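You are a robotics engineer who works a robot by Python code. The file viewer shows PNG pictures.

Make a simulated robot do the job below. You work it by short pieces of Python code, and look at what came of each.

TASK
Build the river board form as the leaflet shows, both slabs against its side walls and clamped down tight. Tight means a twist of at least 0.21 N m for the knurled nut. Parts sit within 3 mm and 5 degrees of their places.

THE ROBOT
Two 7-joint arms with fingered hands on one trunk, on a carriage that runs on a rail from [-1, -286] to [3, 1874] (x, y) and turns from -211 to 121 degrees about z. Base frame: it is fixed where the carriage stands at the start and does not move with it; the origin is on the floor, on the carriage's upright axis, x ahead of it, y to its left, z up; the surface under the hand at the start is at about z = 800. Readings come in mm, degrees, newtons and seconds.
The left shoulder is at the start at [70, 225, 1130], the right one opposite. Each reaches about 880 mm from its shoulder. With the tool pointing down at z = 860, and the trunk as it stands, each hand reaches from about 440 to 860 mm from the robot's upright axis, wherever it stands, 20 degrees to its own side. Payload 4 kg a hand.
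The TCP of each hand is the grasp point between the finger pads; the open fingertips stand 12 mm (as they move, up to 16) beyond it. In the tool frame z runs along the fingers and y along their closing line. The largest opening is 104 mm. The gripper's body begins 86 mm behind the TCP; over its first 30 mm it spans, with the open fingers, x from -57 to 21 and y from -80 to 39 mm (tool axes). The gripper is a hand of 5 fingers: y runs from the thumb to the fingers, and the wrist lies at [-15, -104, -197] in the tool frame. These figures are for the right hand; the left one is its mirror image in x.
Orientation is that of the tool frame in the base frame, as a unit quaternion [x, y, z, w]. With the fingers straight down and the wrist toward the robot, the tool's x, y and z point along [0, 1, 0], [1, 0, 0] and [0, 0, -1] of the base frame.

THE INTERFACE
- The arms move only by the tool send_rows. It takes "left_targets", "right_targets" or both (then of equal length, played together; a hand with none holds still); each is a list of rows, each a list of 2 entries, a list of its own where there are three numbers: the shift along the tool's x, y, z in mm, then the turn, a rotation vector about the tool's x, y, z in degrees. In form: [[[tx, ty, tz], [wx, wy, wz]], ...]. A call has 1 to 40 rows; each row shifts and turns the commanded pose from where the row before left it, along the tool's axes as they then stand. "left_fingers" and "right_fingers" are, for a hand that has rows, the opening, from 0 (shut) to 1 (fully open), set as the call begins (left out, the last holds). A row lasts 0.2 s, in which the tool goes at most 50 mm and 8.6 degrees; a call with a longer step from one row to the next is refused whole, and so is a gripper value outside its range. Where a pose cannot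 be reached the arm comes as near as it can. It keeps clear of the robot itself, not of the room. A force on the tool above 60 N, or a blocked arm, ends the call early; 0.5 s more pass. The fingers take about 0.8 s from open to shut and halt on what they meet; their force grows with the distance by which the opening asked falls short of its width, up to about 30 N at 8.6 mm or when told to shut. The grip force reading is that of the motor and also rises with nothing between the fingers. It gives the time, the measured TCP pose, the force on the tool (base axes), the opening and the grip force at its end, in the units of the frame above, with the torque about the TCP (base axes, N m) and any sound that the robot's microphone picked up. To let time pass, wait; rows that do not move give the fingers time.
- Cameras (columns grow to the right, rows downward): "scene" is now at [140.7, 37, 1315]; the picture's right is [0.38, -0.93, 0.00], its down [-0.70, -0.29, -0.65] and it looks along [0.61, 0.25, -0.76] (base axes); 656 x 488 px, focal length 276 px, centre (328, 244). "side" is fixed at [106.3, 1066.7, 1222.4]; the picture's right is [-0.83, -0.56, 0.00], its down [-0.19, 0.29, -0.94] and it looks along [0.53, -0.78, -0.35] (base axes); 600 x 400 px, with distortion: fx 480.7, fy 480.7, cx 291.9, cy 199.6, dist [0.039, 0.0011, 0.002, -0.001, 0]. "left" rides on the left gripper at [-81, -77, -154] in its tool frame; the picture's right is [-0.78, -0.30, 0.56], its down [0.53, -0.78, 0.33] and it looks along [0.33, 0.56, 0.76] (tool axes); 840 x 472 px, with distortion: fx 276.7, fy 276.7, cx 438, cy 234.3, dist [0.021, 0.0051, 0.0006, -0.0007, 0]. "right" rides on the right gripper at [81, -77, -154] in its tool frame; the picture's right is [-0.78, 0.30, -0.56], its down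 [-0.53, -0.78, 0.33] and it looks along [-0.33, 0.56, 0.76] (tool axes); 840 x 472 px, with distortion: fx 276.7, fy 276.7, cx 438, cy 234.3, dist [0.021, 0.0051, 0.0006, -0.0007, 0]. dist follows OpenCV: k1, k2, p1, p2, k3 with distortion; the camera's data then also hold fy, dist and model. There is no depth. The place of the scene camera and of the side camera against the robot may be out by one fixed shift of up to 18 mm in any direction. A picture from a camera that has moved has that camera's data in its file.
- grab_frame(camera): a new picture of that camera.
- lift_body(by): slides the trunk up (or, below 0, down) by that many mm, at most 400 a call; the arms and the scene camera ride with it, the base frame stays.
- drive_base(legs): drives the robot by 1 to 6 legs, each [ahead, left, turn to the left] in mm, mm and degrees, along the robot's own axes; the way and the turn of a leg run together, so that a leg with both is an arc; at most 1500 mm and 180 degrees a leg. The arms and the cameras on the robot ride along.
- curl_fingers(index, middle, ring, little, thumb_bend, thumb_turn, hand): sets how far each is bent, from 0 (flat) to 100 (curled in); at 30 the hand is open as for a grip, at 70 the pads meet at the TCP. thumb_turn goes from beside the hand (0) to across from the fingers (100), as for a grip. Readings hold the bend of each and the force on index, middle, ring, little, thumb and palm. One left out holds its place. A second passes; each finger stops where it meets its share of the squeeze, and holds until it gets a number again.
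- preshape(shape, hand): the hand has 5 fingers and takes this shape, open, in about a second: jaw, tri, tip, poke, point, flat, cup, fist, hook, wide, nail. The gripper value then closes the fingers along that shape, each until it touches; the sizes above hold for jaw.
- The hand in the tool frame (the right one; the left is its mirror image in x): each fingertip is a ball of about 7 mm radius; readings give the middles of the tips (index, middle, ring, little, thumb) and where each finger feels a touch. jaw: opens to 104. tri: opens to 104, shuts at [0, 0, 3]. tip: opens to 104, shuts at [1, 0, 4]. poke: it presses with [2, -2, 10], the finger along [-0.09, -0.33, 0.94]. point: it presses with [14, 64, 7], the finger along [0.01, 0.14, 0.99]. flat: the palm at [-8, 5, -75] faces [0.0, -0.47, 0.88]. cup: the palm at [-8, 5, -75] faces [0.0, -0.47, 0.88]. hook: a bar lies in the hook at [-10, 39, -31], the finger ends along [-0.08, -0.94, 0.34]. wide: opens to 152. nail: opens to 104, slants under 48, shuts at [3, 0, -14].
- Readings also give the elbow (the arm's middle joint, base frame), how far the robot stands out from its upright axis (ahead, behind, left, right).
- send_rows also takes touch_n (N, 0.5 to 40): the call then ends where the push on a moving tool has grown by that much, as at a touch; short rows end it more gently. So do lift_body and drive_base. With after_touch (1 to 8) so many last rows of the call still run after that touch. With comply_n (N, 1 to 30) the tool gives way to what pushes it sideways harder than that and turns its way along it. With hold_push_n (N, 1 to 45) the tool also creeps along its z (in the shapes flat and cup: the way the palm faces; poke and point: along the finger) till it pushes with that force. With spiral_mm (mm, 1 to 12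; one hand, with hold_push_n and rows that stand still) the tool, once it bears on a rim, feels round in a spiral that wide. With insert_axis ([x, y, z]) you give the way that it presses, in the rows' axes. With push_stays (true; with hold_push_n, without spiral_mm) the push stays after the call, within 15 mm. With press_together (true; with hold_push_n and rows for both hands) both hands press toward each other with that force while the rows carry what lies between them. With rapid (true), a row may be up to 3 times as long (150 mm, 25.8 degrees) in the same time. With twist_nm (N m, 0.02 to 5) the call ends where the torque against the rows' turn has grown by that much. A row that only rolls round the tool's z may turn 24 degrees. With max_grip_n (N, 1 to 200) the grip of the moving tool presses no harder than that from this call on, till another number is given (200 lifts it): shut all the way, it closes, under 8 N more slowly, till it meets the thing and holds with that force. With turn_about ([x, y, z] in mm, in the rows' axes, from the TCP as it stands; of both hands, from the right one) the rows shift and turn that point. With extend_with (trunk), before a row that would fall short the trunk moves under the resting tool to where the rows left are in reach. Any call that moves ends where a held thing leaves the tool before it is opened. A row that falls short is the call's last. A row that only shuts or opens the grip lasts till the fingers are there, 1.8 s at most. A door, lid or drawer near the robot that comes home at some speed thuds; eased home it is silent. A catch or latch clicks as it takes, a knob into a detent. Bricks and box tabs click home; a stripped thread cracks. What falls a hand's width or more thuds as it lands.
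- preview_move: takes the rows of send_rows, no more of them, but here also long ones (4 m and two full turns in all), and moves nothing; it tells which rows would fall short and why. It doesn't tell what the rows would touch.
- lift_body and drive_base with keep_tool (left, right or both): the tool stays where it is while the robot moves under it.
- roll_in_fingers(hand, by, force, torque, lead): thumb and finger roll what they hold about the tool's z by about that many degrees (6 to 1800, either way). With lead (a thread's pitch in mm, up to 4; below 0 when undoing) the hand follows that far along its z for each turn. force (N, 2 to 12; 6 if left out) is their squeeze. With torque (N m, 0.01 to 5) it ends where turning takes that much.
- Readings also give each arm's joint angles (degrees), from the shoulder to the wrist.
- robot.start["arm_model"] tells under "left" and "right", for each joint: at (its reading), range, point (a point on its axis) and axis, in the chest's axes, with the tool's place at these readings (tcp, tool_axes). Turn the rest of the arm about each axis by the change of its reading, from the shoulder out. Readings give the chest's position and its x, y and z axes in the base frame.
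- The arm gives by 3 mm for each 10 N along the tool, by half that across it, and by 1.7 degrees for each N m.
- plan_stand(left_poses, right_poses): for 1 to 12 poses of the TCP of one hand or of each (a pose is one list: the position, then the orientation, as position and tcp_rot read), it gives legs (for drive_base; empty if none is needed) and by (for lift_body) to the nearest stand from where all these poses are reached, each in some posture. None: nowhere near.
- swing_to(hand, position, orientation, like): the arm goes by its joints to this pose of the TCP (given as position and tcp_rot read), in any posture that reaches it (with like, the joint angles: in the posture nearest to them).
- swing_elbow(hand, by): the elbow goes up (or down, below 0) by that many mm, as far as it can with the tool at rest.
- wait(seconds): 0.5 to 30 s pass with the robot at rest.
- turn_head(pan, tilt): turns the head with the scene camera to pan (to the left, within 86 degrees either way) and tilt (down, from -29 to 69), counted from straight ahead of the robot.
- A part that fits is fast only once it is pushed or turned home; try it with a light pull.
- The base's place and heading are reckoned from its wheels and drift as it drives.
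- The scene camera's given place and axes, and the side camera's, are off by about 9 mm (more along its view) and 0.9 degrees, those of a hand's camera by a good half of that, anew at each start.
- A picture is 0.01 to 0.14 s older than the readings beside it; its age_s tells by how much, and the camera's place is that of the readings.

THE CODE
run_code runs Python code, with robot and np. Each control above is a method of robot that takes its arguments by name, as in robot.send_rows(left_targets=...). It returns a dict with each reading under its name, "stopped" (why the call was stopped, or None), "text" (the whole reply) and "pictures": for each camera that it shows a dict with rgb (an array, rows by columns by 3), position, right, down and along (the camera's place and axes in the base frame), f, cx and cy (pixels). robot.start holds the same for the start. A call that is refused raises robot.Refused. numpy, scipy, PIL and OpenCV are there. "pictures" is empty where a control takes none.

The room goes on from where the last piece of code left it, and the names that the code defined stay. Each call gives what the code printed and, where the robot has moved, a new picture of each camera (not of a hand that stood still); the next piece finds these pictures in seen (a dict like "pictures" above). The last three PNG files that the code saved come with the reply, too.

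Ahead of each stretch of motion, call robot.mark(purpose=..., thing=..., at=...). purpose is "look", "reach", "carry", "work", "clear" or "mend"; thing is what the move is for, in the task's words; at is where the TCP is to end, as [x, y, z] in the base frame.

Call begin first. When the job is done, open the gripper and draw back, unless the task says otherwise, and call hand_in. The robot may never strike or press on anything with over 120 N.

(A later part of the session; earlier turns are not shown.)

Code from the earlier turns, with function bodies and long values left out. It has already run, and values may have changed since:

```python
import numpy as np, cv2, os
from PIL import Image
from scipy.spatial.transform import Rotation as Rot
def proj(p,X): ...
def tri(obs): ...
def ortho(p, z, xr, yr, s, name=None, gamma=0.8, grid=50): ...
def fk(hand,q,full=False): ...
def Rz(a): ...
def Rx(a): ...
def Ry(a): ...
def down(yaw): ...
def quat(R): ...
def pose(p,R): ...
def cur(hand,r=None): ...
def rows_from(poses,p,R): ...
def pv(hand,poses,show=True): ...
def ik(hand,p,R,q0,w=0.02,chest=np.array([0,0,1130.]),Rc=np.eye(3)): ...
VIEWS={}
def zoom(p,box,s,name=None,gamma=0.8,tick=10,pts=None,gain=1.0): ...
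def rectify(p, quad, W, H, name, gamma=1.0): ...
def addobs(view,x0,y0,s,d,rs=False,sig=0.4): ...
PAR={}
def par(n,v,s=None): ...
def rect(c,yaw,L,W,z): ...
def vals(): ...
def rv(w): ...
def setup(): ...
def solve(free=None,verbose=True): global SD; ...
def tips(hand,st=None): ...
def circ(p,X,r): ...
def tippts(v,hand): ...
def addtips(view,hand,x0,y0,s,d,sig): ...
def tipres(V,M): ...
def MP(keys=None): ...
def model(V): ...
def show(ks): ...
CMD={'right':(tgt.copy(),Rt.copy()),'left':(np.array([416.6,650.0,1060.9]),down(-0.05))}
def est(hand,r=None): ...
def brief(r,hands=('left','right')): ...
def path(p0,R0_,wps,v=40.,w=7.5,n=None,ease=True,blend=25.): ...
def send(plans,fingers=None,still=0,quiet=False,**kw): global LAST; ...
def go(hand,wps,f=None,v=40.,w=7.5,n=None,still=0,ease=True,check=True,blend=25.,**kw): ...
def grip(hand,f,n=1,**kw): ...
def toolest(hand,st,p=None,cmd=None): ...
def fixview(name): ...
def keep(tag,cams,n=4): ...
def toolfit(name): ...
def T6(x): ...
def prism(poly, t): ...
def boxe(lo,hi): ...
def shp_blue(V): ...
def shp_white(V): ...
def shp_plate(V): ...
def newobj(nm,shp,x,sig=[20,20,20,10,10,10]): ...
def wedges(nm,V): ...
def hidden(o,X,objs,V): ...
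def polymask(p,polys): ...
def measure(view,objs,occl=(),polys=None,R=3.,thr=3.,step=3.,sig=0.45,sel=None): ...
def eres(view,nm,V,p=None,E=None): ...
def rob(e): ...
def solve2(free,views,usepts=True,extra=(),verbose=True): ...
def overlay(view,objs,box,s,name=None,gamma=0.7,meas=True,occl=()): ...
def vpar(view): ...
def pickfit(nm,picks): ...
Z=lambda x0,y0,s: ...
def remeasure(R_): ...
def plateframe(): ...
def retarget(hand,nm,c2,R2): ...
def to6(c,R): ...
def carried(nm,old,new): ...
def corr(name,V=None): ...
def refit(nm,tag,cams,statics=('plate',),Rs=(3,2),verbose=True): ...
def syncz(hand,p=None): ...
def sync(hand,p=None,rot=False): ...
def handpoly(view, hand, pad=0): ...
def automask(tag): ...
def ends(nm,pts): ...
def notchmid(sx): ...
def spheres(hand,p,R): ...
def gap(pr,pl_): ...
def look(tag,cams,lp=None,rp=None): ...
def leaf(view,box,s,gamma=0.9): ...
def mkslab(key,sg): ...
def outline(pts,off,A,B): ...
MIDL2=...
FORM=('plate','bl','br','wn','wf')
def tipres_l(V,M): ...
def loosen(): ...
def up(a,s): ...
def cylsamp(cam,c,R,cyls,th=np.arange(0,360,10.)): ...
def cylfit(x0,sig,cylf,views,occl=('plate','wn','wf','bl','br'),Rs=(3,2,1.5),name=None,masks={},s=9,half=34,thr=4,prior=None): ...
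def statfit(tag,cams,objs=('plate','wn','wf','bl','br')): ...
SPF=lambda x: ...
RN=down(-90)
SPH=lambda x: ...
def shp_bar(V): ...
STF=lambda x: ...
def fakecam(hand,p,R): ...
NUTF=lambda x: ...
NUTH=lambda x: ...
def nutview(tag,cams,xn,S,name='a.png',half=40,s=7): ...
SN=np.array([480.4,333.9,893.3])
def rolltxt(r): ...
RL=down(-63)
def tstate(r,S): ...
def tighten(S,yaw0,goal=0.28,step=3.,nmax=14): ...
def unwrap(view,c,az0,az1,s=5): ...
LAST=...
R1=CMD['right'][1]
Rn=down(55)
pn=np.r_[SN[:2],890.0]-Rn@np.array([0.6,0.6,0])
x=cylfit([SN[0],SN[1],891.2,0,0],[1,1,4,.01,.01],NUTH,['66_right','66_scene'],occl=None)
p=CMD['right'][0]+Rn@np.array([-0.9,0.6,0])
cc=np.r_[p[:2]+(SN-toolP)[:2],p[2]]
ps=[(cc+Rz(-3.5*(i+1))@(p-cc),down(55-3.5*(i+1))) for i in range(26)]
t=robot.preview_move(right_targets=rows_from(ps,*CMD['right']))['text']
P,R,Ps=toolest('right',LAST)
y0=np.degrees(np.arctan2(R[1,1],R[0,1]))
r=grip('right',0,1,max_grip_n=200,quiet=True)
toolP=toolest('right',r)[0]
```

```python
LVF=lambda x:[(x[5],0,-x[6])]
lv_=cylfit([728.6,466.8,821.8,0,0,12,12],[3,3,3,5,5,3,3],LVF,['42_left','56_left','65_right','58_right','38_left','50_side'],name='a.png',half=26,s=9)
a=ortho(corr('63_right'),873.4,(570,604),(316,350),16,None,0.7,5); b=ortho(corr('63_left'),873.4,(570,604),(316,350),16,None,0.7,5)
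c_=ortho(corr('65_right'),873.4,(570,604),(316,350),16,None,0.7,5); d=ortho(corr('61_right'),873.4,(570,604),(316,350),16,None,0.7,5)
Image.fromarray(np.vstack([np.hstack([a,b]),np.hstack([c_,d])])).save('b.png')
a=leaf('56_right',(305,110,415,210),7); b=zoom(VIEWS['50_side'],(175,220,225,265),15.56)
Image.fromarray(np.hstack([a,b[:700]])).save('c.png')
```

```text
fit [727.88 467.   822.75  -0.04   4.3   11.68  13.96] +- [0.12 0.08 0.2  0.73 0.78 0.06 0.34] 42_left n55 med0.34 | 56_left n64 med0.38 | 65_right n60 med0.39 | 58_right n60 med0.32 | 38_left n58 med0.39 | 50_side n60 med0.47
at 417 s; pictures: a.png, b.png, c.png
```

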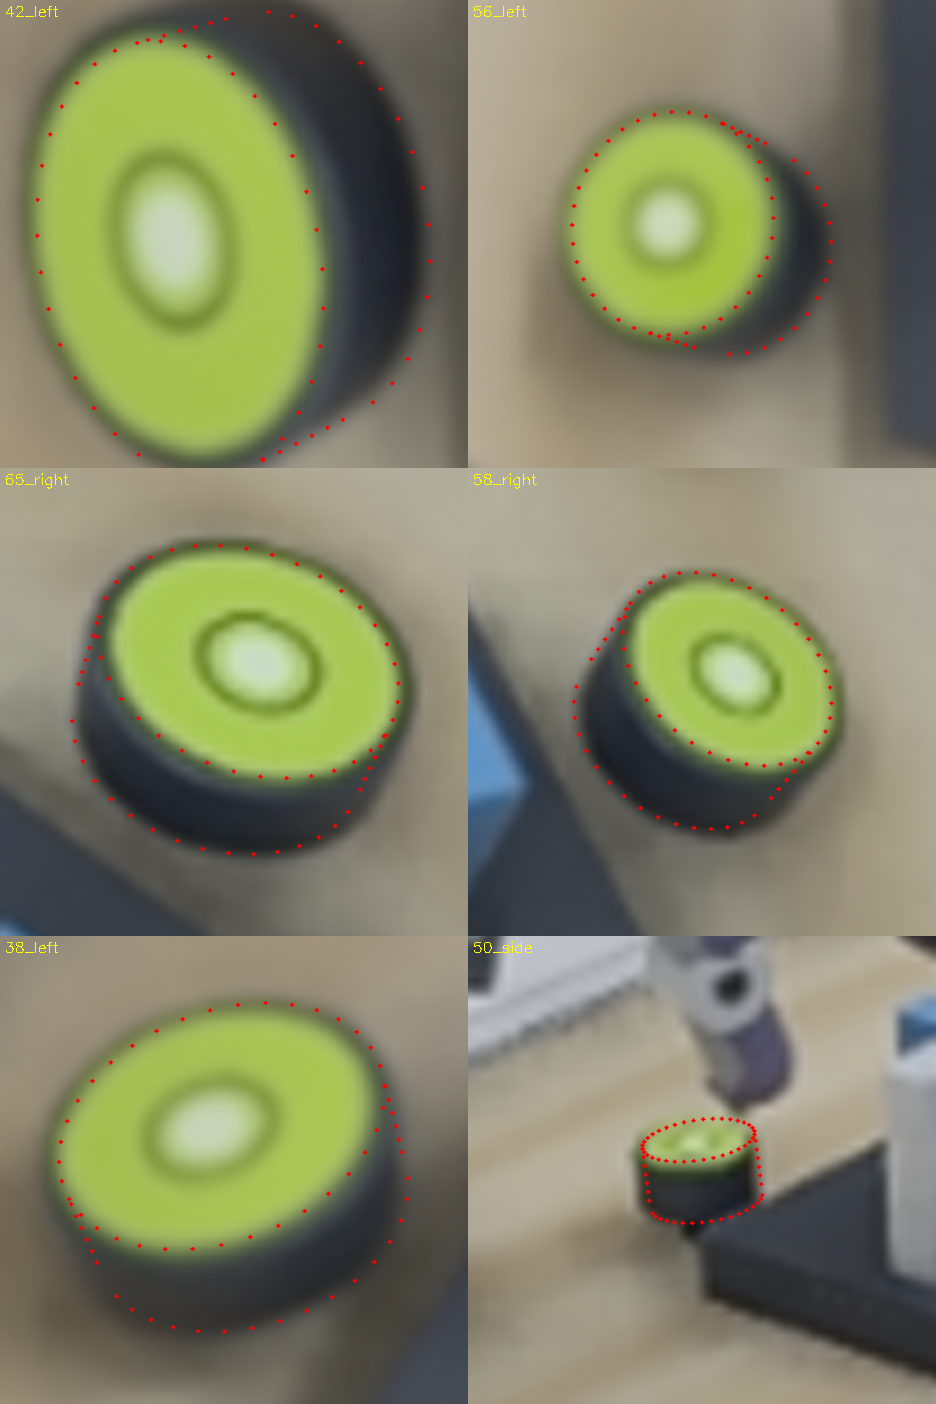

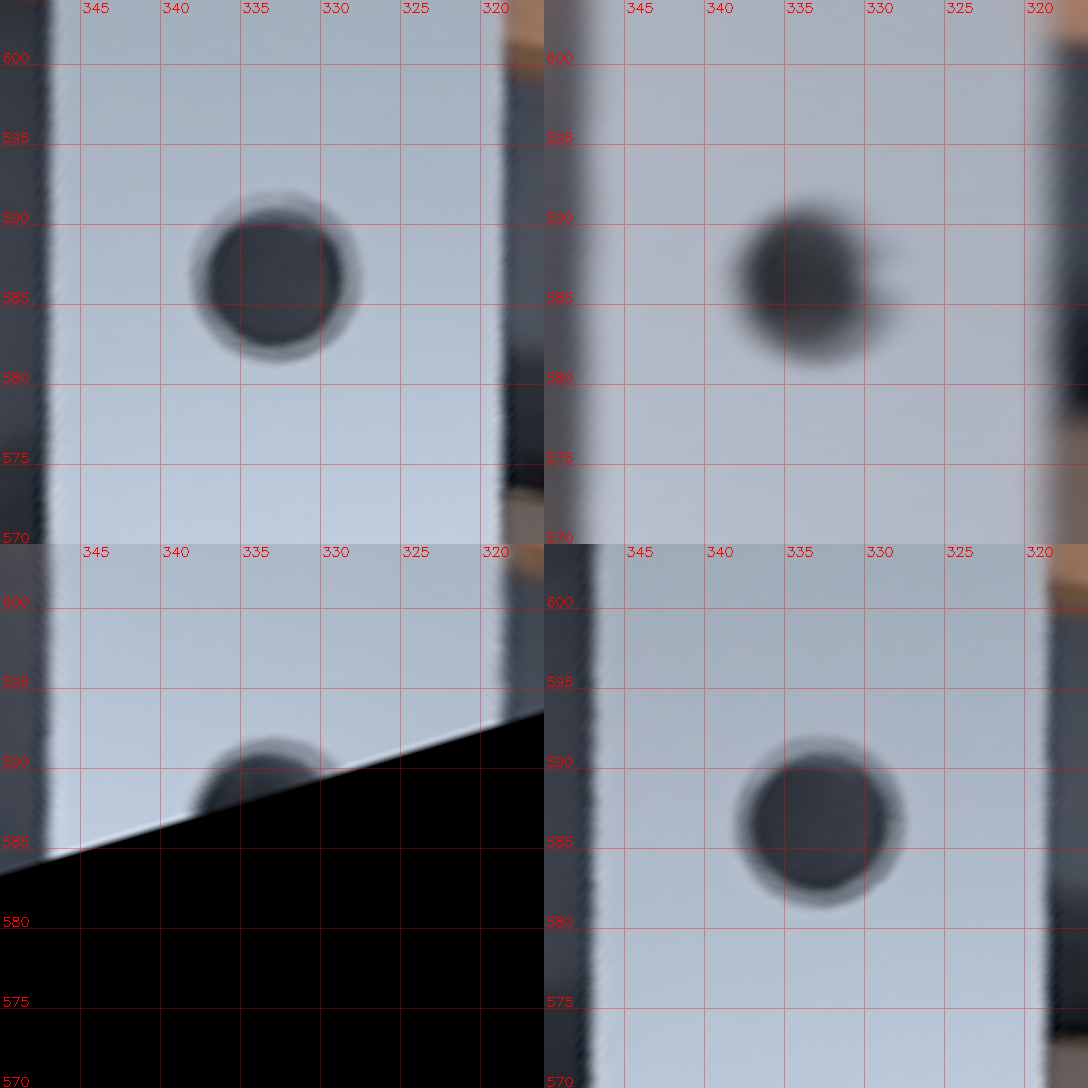

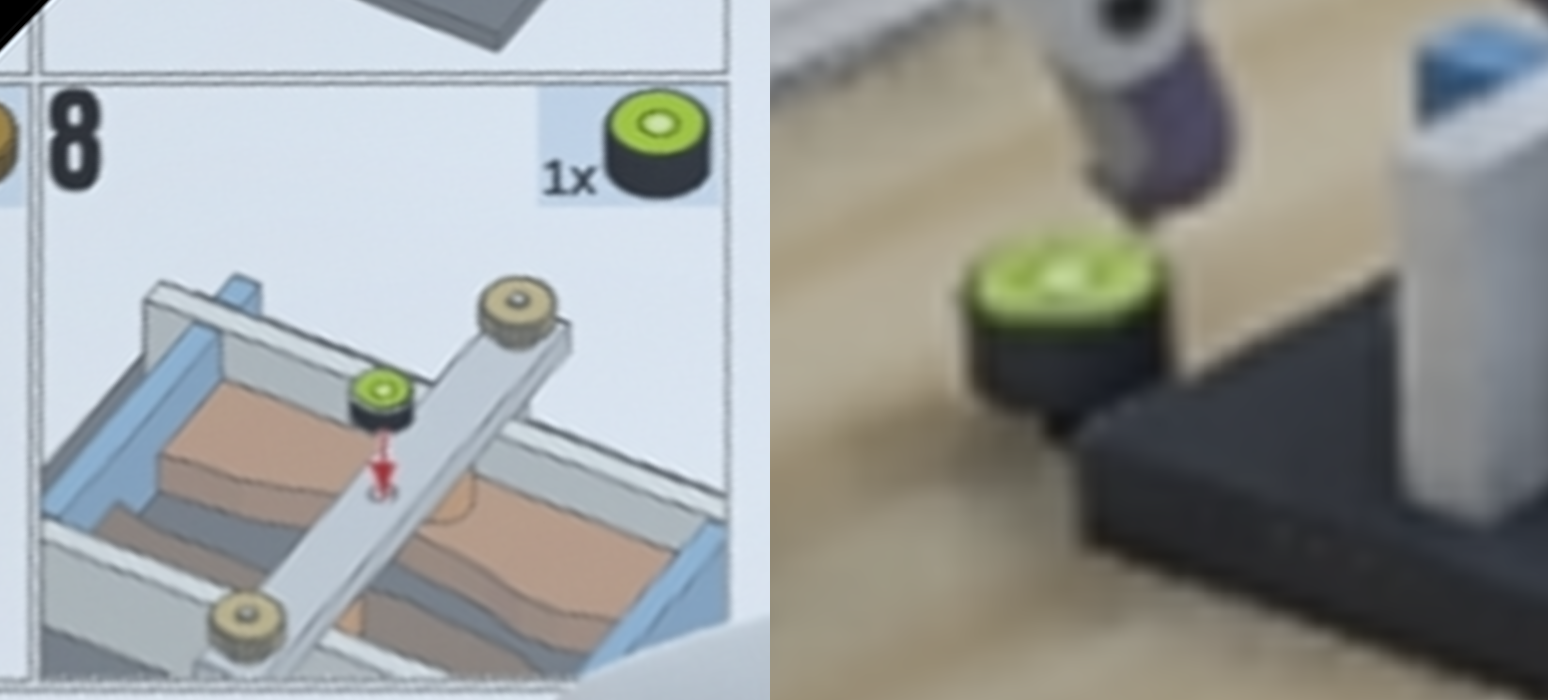

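```python
robot.mark(purpose='clear',thing='knurled nut',at=[520,110,970])
r=grip('right',46/104,2,quiet=True)
P,R,Ps=toolest('right',r); CMD['right']=(P,CMD['right'][1]); R1=CMD['right'][1]
robot.mark(purpose='reach',thing='level',at=[728.2,467,820.7])
LAST=robot.preshape(shape='tip',hand='left')
pr=path(*CMD['right'],[((P[0],P[1],920),R1),((500,220,960),down(35)),((525,110,970),down(48))],26,6,blend=14)
pl=path(*CMD['left'],[((728.4,467,880),RL),((728.4,467,842),RL)],10,5,n=len(pr),blend=10)
print(len(pr),gap(pr,pl))
t=robot.preview_move(left_targets=rows_from(pl,*CMD['left']),right_targets=rows_from(pr,*CMD['right']))['text']; print(t[:120])
assert 'fall short' not in t and gap(pr,pl).min()>25
r=send({'left':pl,'right':pr},{'left':42/104})
print(r['left_fingertips'])
look('68',('left','right','scene','side'),lp=MIDL2)
refit('bar','68',('left','right','scene'),statics=FORM,Rs=(3,2),verbose=False)
LVH=lambda x:[(11.0,0,0),(12.7,-0.6,-14),(4,-14,-22)]
xl=cylfit([728.2,467,822,0,0],[3,3,2,.01,.01],LVH,['68_left','65_right','58_right','68_side'],name='a.png',half=26,s=9)
print(toolest('left',LAST,corr('68_left')))
```

```text
12 [166. 164. 176. 190. 206. 223. 240. 259. 279. 300. 315. 322.]
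every row is in reach
left fingertips at the last pose, as now bent (base frame): [[755.0, 415.0, 839.0], [734.0, 475.0,
t 422.5 stopped: None | chest [0.6, 252.2, 1132.6]
left pos [727.8 466.6 840.5] fk [727.89 464.96 840.23] cmd [728.4 467.  842. ] rot err [-0.16  0.2  -0.18] 
   F [-1.3, 0.0, -0.5] T [-0.01, -0.02, -0.03] w 40.5 grip 0.1 ff [0.0, 0.0, 0.1, 0.0, 0.0, 0.0] q [69.7, 22.3, -50.2, 37.5, 85.3, -72.7, -59.7]
right pos [524.3 108.6 969.8] fk [523.69 108.77 968.35] cmd [525. 110. 970.] rot err [ 0.12  0.32 -0.45] 
   F [0.0, -0.1, -0.6] T [0.0, 0.0, 0.02] w 47.6 grip 0.1 ff [0.0, 0.0, 0.0, 0.0, 0.1, 0.0] q [105.9, 54.4, -103.7, 113.4, 90.6, -49.5, 13.1]
   left joints allow a turn about the tool's z of : [10.0, -150.0]
   right joints allow a turn about the tool's z of : [180.0, -180.0]
[[0.8, 28.2, 3.9], [9.0, -4.1, -46.9], [25.0, -6.9, -54.6], [36.3, -7.8, -62.1], [0.3, -28.7, 3.0]]
bar in plate frame [ 0.76 -0.54 58.89 -0.44 -0.03 -0.28]
fit [728.92 466.92 821.58  -0.    -0.  ] +- [0.13 0.07 0.21 0.01 0.01] 68_left n88 med0.40 | 65_right n91 med0.23 | 58_right n95 med0.29 | 68_side n88 med0.32
(array([728.48, 466.23, 840.33]), array([[ 0.89,  0.45, -0.  ],
       [ 0.45, -0.89, -0.  ],
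       [-0.  , -0.  , -1.  ]]), [array([727.8, 466.6, 840.5]), array([727.97, 465.03, 840.37]), array([729.67, 467.05, 840.11])])
at 422 s; pictures: scene, right, left, side, a.png
```

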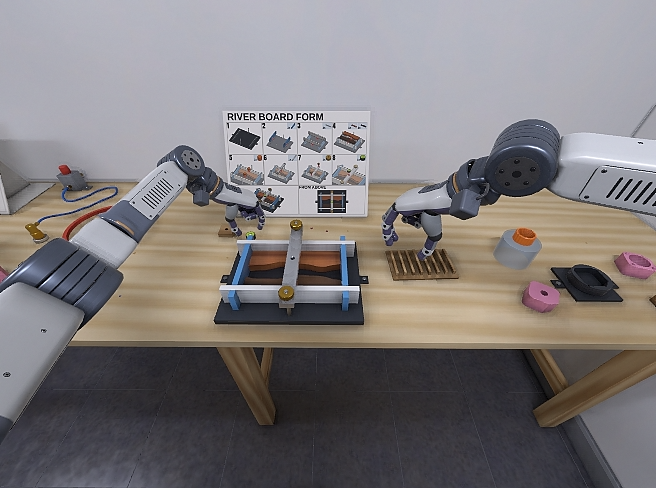

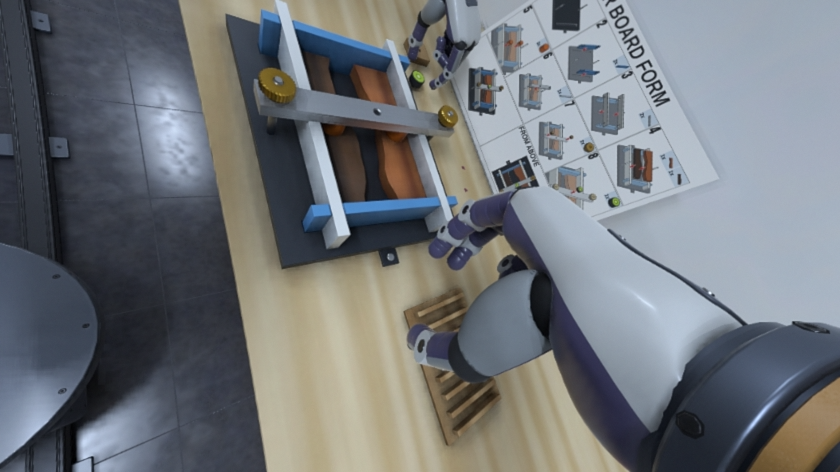

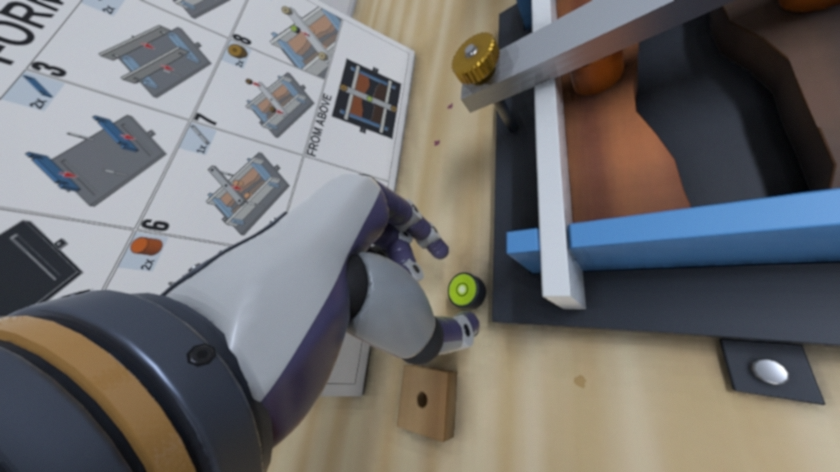

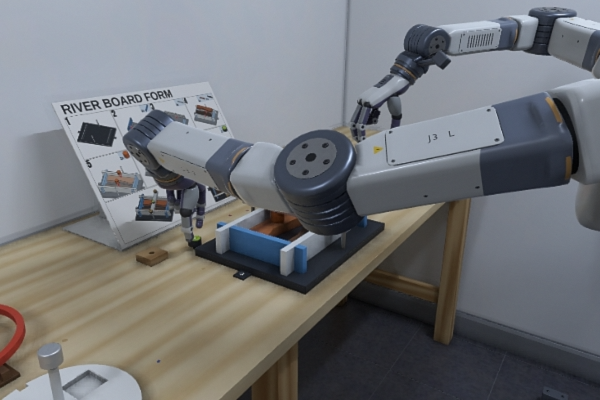

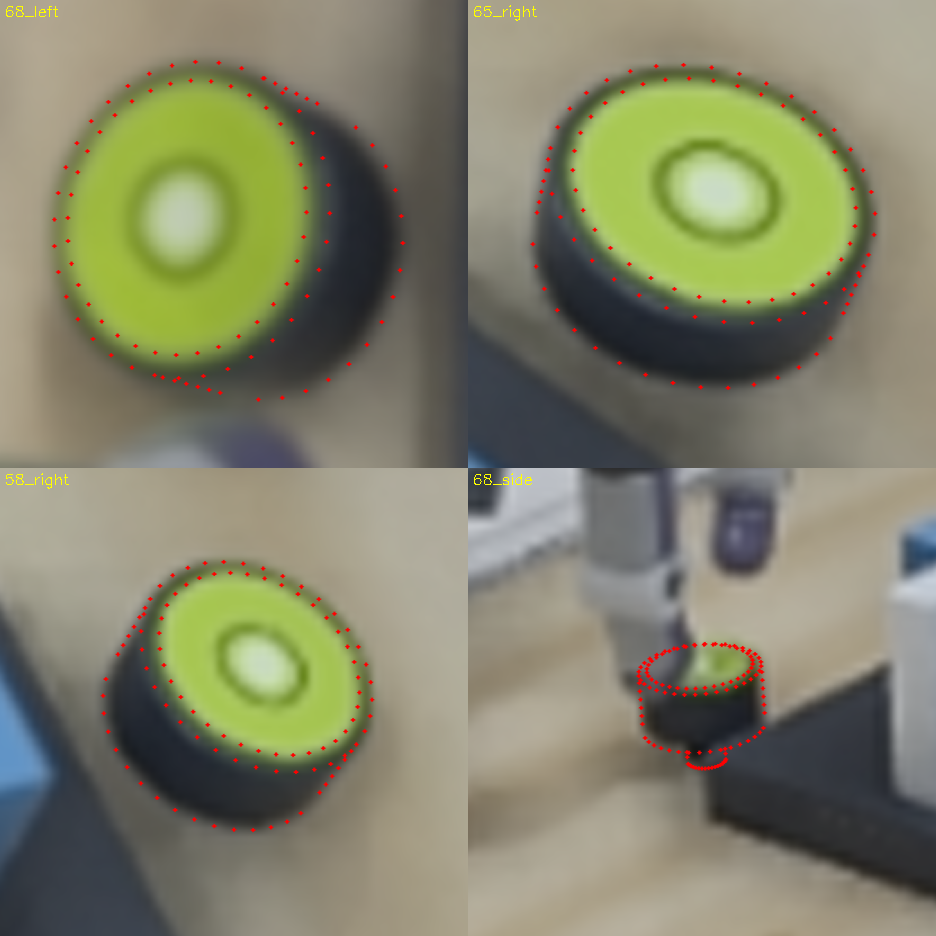

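```python
r=go('left',[((728.6,467.5,821.5),RL)],v=7,touch_n=3)
print(tips('left')[[0,4]], tips('left')[[0,4]].mean(0))
HM=np.r_[T6(PAR['o_bar'][0])[0]]; print(HM)
if r['stopped'] is None:
    r=grip('left',0,5,max_grip_n=10); print(r['left_fingertips'])
    if 19<r['left_width']<27:
        robot.mark(purpose='carry',thing='level',at=[HM[0],HM[1],886])
        r=go('left',[((728.6,467.5,858),RL),((712,455,908),down(-66)),((600,345,915),down(-88)),((HM[0],HM[1]+0.5,912),RN),((HM[0],HM[1]+0.5,900),RN)],v=30,blend=12)
        look('69',('left','right','scene','side'))
        statfit('69',('left','right','scene'),objs=FORM+('bar',))
        x=cylfit([HM[0],HM[1],901.5,0,0],[4,4,4,8,8],LVH,['69_left','69_right','69_scene'],name='a.png',half=30,s=9,occl=None)
        print(x[:3]-HM)
```

```text
t 424.0 stopped: None | chest [0.5, 252.2, 1132.6]
left pos [728.4 466.7 821.1] fk [728.3  467.38 820.55] cmd [728.6 467.5 821.5] rot err [-0.16  0.2  -0.18] 
   F [-0.5, 0.3, -0.5] T [-0.04, 0.0, 0.0] w 40.5 grip 0.0 ff [0.0, 0.0, 0.0, 0.1, 0.0, 0.1] q [68.6, 21.4, -49.8, 35.0, 85.2, -71.3, -62.1]
   left joints allow a turn about the tool's z of : [10.0, -150.0]
[[741.83 441.88 817.23]
 [715.71 492.44 818.07]] [728.77 467.16 817.65]
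[586.77 332.84 873.39]
t 426.3 stopped: None | chest [0.5, 252.2, 1132.6]
left pos [728.5 466.7 821.2] fk [728.35 466.87 820.93] cmd [728.6 467.5 821.5] rot err [-0.16  0.2  -0.18] 
   F [0.7, 0.0, 0.2] T [0.0, 0.02, 0.0] w 18.9 grip 9.7 ff [10.0, 0.0, 0.1, 0.0, 10.0, 0.0] q [68.6, 21.4, -49.8, 35.1, 85.2, -71.3, -62.1]
   left_mean force : [-0.02, -0.12, 0.04]
   left_touch : [[0.3, 10.9, 4.4], None, None, None, [0.5, -14.0, 3.3]]
   right_mean force : [0.03, 0.02, 0.19]
   left joints allow a turn about the tool's z of : [10.0, -150.0]
[[-0.5, 15.7, 3.8], [9.2, -2.9, -57.5], [25.1, -5.6, -65.5], [36.7, -7.2, -69.9], [-0.1, -19.6, 2.4]]
at 426 s; pictures: scene, left, side
```

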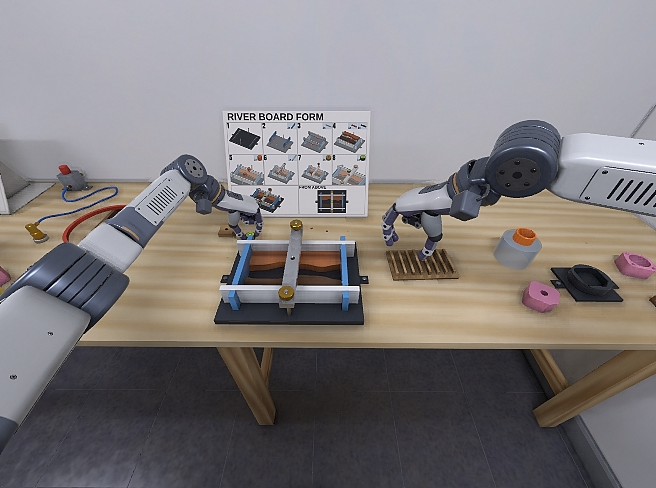

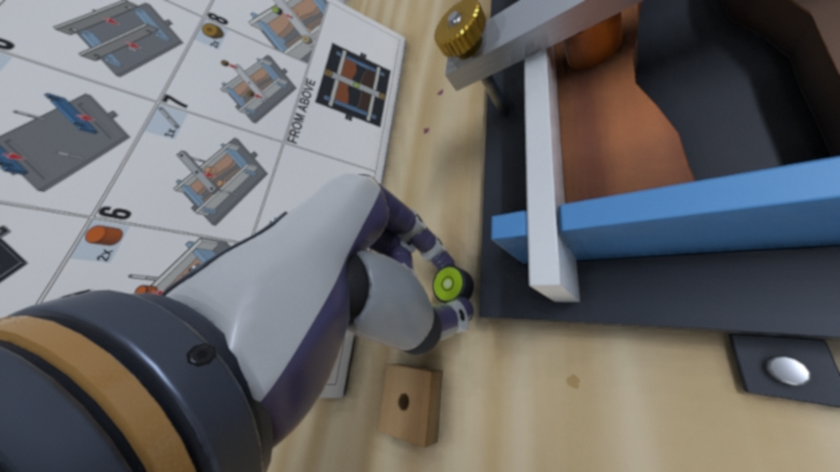

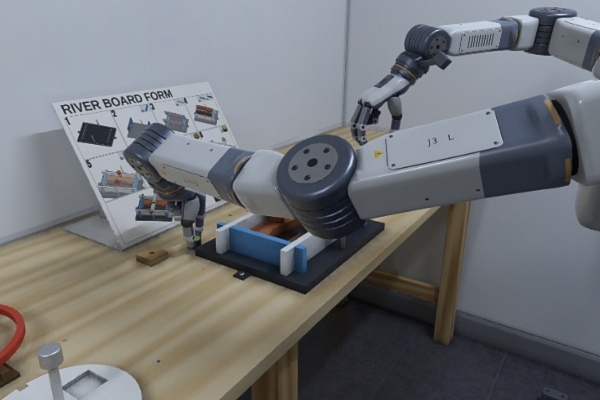

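```python
robot.mark(purpose='carry',thing='level',at=[HM[0],HM[1],886])
r=go('left',[((728.6,467.5,858),RL),((712,455,908),down(-66)),((600,345,915),down(-88)),((HM[0],HM[1]-1,912),RN),((HM[0],HM[1]-1,900),RN)],v=30,blend=12)
look('69',('left','right','scene','side'))
statfit('69',('left','right','scene'),objs=FORM+('bar',))
x=cylfit([HM[0],HM[1],901.0,0,0],[4,4,4,8,8],LVH,['69_left','69_right','69_scene'],name='a.png',half=30,s=9,occl=None)
print(x[:3]-HM)
def lvview(tag,cams,xn,name='b.png',half=28,s=10):
    ims=[]
    for c in cams:
        p=corr(tag+'_'+c); u=proj(p,HM+np.array([0,0,10.])); b=(u[0]-half,u[1]-half,u[0]+half+1e-3,u[1]+half+1e-3)
        a_=np.radians(np.arange(0,360,20)); pts=proj(p,HM+5.3*np.c_[np.cos(a_),np.sin(a_),0*a_])
        X,T,vis=cylsamp(p['position'],xn[:3],Rot.from_rotvec(np.radians([xn[3],xn[4],0])).as_matrix(),LVH(0)); pts=np.vstack([pts,proj(p,X[vis][::2])])
        a=zoom(p,b,s,None,0.7,pts=pts); cv2.putText(a,tag+c,(4,16),0,0.5,(255,255,0),1); ims.append(a)
    while len(ims)%2: ims.append(ims[0]*0)
    Image.fromarray(np.vstack([np.hstack(ims[i:i+2]) for i in range(0,len(ims),2)])).save(name)
lvview('69',('left','right','scene'),x)
```

```text
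t 429.1 stopped: None | chest [-0.1, 252.5, 1131.6]
left pos [587.3 331.  899.9] fk [585.27 331.57 899.86] cmd [586.77 331.84 900.  ] rot err [-0.23  0.23 -0.23] 
   F [0.9, 0.4, -0.6] T [0.0, 0.01, -0.02] w 19.0 grip 10.2 ff [9.9, 0.0, 0.0, 0.0, 9.9, 0.0] q [64.1, 27.3, -52.6, 79.1, 89.8, -83.2, -47.7]
   left_touch : [[-0.3, 10.6, 4.4], None, None, None, [0.0, -13.9, 3.2]]
   left joints allow a turn about the tool's z of : [120.0, -210.0]
69_left/plate n218 med0.12 | 69_left/bl n44 med0.10 | 69_left/br n72 med0.24 | 69_left/wn n207 med0.47 | 69_left/wf n74 med0.20 | 69_left/bar n206 med0.22
69_left [ 0.    1.    0.71 -0.09  0.08 -0.04]
69_right/plate n243 med0.24 | 69_right/bl n79 med0.07 | 69_right/br n79 med0.11 | 69_right/wn n163 med0.18 | 69_right/wf n41 med0.29 | 69_right/bar n167 med0.17
69_right [0.19 0.1  0.71 0.02 0.03 0.02]
69_scene/plate n142 med0.19 | 69_scene/bl n28 med0.04 | 69_scene/br n12 med0.17 | 69_scene/wn n92 med0.11 | 69_scene/wf n55 med0.19 | 69_scene/bar n19 med0.17
69_scene [ 0.13 -0.16  0.36 -0.01 -0.02 -0.  ]
fit [586.9  332.77 902.04  -1.06   0.09] +- [0.14 0.12 0.19 0.97 0.94] 69_left n83 med0.26 | 69_right n100 med0.52 | 69_scene n102 med0.31
[ 0.14 -0.07 28.65]
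at 429 s; pictures: scene, left, side, a.png, b.png
```

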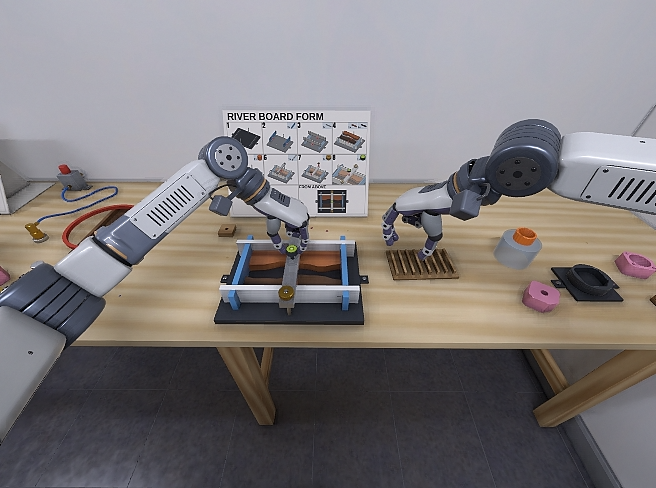

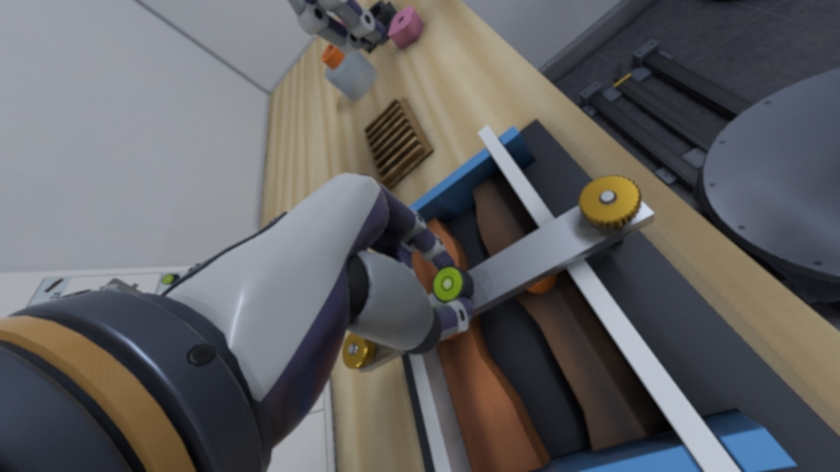

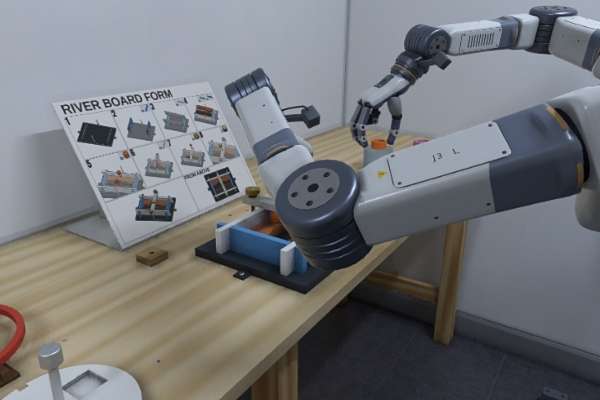

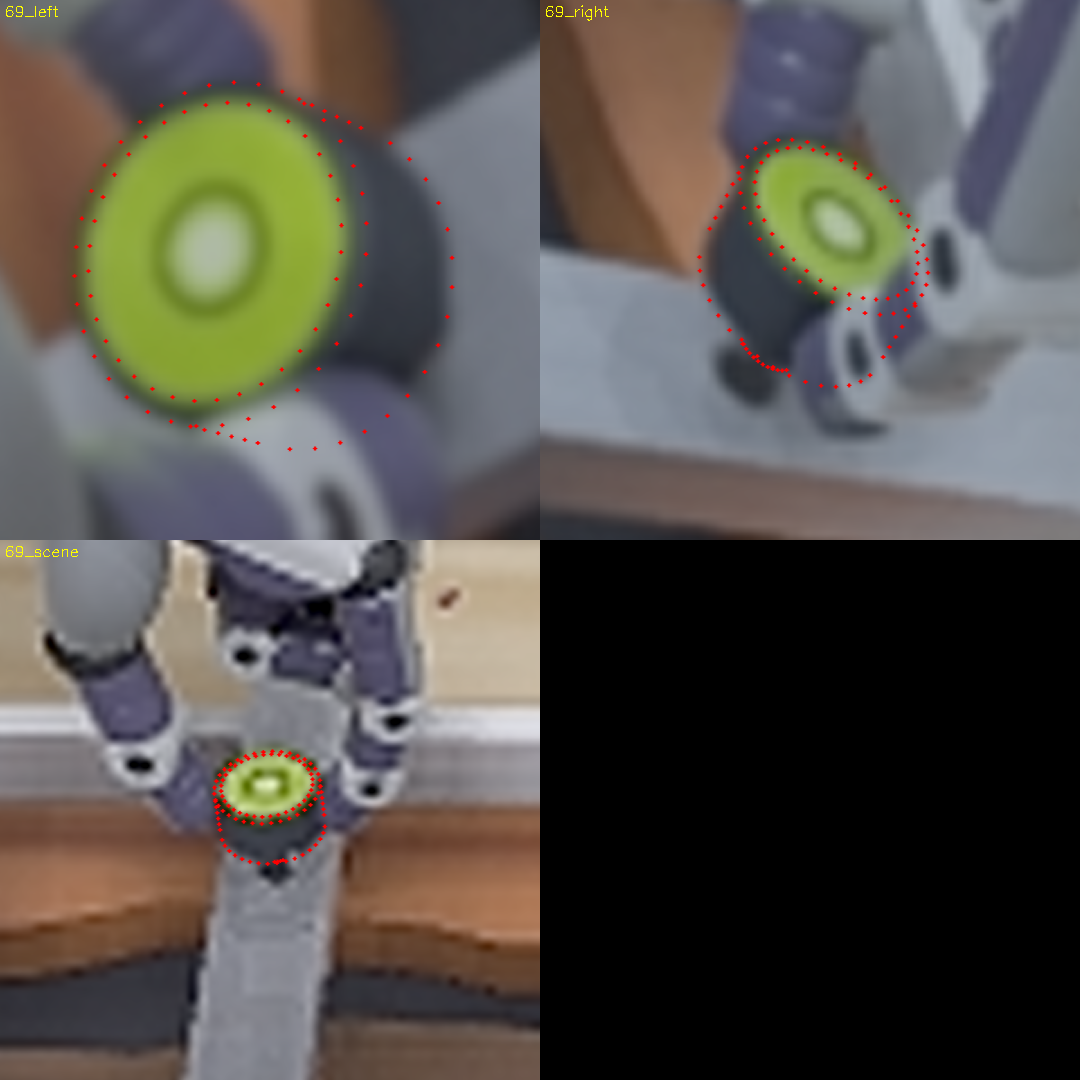

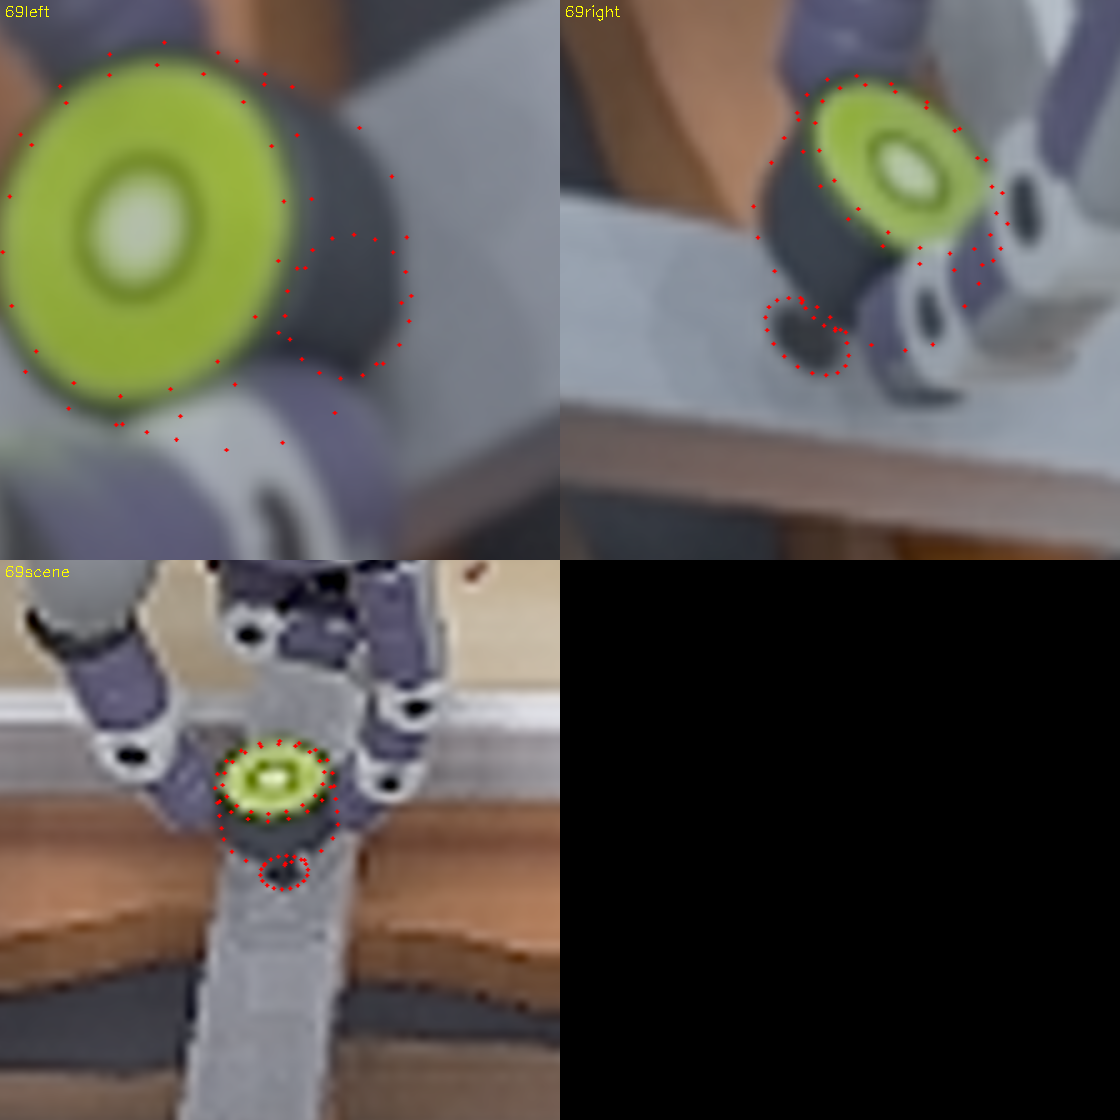

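```python
p=CMD['left'][0]+np.array([-0.1,0.2,0]); z0=p[2]; zn=x[2]
go('left',[((p[0],p[1],z0-4),RN)],n=2,ease=False,quiet=True)
r=go('left',[((p[0],p[1],z0-20),RN)],v=1.6,ease=False,touch_n=4)
if r['stopped']: print(syncz('left'))
look('70',('left','right','scene'))
statfit('70',('left','right','scene'),objs=FORM+('bar',))
x=cylfit([HM[0],HM[1],zn+CMD['left'][0][2]-z0,0,0],[4,4,4,8,8],lambda x:LVH(x)[:2],['70_left','70_right','70_scene'],occl=None)
print(x[:3]-HM); lvview('70',('left','right','scene'),x)
```

```text
t 432.4 stopped: stopped in row 10 (left hand): the force on the tool changed by as much as was asked; the commanded pose now lies on the row's line, as far along as the tool got | chest [-0.1, 252.5, 1131.5]
left pos [587.1 331.4 884.3] fk [585.67 331.67 884.82] cmd [586.67 332.04 880.  ] rot err [-0.34  0.23 -0.11] 
   F [0.9, -0.6, 0.5] T [-0.02, -0.03, 0.06] w 18.7 grip 10.1 ff [9.8, 0.0, 0.0, 0.1, 9.8, 0.0] q [62.6, 27.3, -52.7, 78.8, 89.1, -82.0, -48.9]
   left_touch : [[0.3, 12.1, 4.4], None, None, None, [-1.0, -13.3, 3.4]]
   left joints allow a turn about the tool's z of : [120.0, -210.0]
   heard : snap
   stopped in row 10 (left hand) : the force on the tool changed by as much as was asked; the commanded pose now lies on the row's line, as far along as the tool got
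[586.64 331.48 884.12]
70_left/plate n223 med0.12 | 70_left/bl n35 med0.14 | 70_left/br n74 med0.23 | 70_left/wn n221 med0.43 | 70_left/wf n69 med0.17 | 70_left/bar n200 med0.20
70_left [ 0.16  1.43  0.63 -0.12  0.05 -0.07]
70_right/plate n250 med0.27 | 70_right/bl n77 med0.09 | 70_right/br n79 med0.15 | 70_right/wn n162 med0.17 | 70_right/wf n45 med0.43 | 70_right/bar n151 med0.14
70_right [0.17 0.07 0.59 0.01 0.04 0.02]
70_scene/plate n141 med0.19 | 70_scene/bl n28 med0.05 | 70_scene/br n12 med0.16 | 70_scene/wn n92 med0.16 | 70_scene/wf n52 med0.21 | 70_scene/bar n16 med0.19
70_scene [ 0.09 -0.18  0.39 -0.01 -0.01  0.  ]
fit [586.85 332.93 886.74  -2.52   0.42] +- [0.15 0.13 0.2  1.05 0.96] 70_left n80 med0.34 | 70_right n86 med0.38 | 70_scene n101 med0.28
[ 0.08  0.09 13.35]
at 432 s; pictures: scene, left, side, b.png
```

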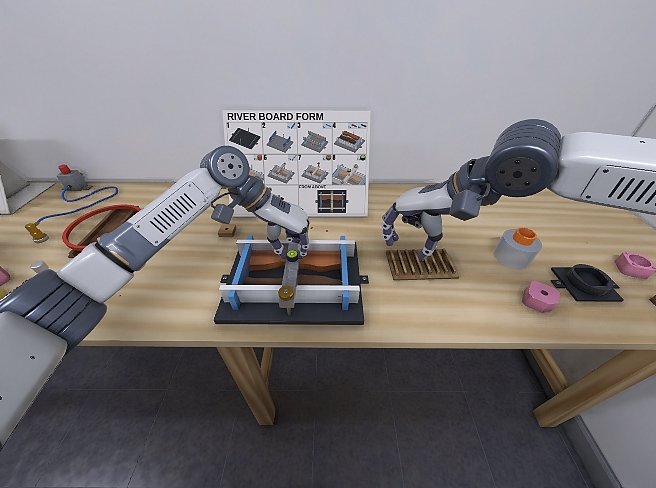

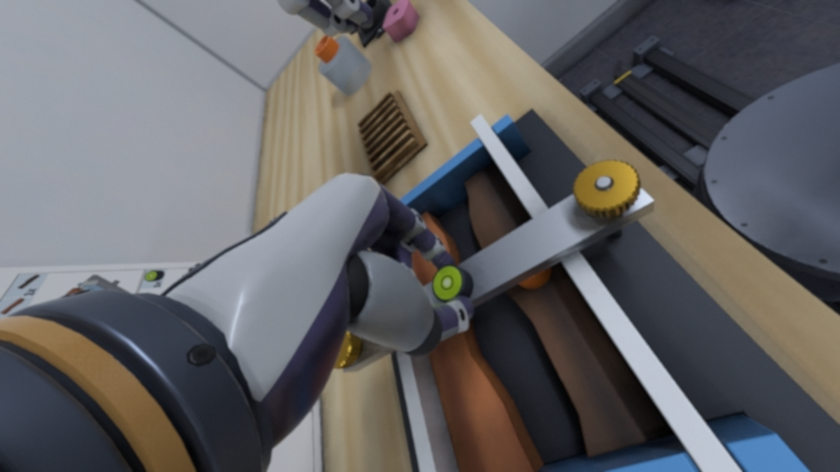

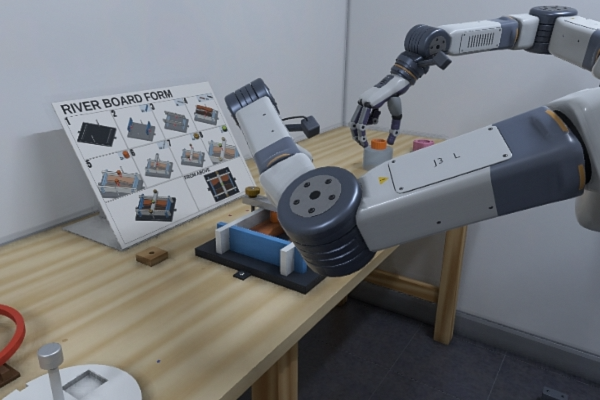

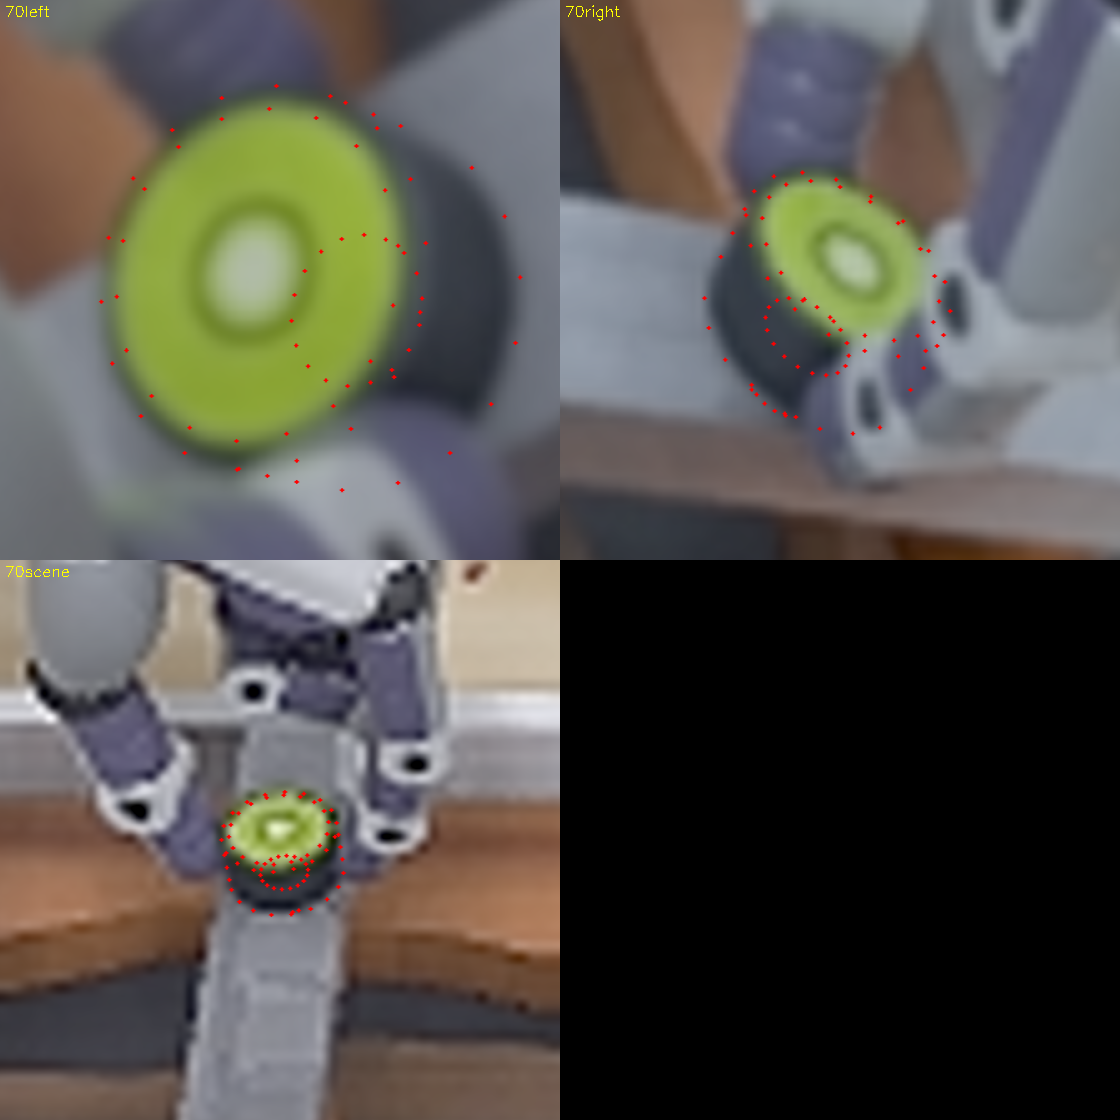

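```python
robot.mark(purpose='work',thing='level',at=[HM[0],HM[1],885])
p=CMD['left'][0].copy()
r=go('left',[((p[0],p[1],p[2]+2.4),RN)],v=0.6,ease=False,touch_n=1.8)
print(r.get('heard'))
if r['stopped']: print(syncz('left'))
look('71',('left','right','scene'))
statfit('71',('left','right','scene'),objs=FORM+('bar',))
x=cylfit([HM[0],HM[1],887,0,0],[4,4,4,8,8],lambda x:LVH(x)[:2],['71_left','71_right','71_scene'],occl=None)
print(x[:3]-HM)
```

```text
t 433.4 stopped: None | chest [0.0, 252.4, 1131.5]
left pos [586.3 331.6 885.9] fk [584.78 331.65 884.81] cmd [586.67 332.04 886.52] rot err [-0.34  0.34 -0.11] 
   F [0.0, -1.7, -1.7] T [0.03, -0.02, 0.0] w 17.9 grip 9.8 ff [9.8, 0.1, 0.0, 0.1, 9.2, 0.0] q [62.6, 27.3, -52.7, 78.9, 89.1, -82.2, -48.8]
   left_touch : [[-0.2, 12.3, 4.4], None, None, None, [0.4, -13.5, 2.8]]
   left joints allow a turn about the tool's z of : [120.0, -210.0]
None
71_left/plate n223 med0.12 | 71_left/bl n38 med0.08 | 71_left/br n73 med0.26 | 71_left/wn n219 med0.43 | 71_left/wf n69 med0.17 | 71_left/bar n201 med0.20
71_left [ 0.74  0.83  0.48 -0.11  0.02 -0.03]
71_right/plate n246 med0.25 | 71_right/bl n75 med0.08 | 71_right/br n79 med0.15 | 71_right/wn n162 med0.17 | 71_right/wf n44 med0.49 | 71_right/bar n153 med0.15
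71_right [ 0.12 -0.01  0.7   0.01  0.04  0.02]
71_scene/plate n141 med0.20 | 71_scene/bl n28 med0.04 | 71_scene/br n12 med0.16 | 71_scene/wn n92 med0.15 | 71_scene/wf n51 med0.20 | 71_scene/bar n18 med0.16
71_scene [ 0.12 -0.24  0.36 -0.02 -0.01 -0.  ]
fit [586.98 332.82 886.67  -1.53  -0.03] +- [0.15 0.13 0.2  1.04 0.98] 71_left n77 med0.28 | 71_right n88 med0.41 | 71_scene n101 med0.27
[ 0.22 -0.02 13.28]
at 433 s; pictures: scene, side
```

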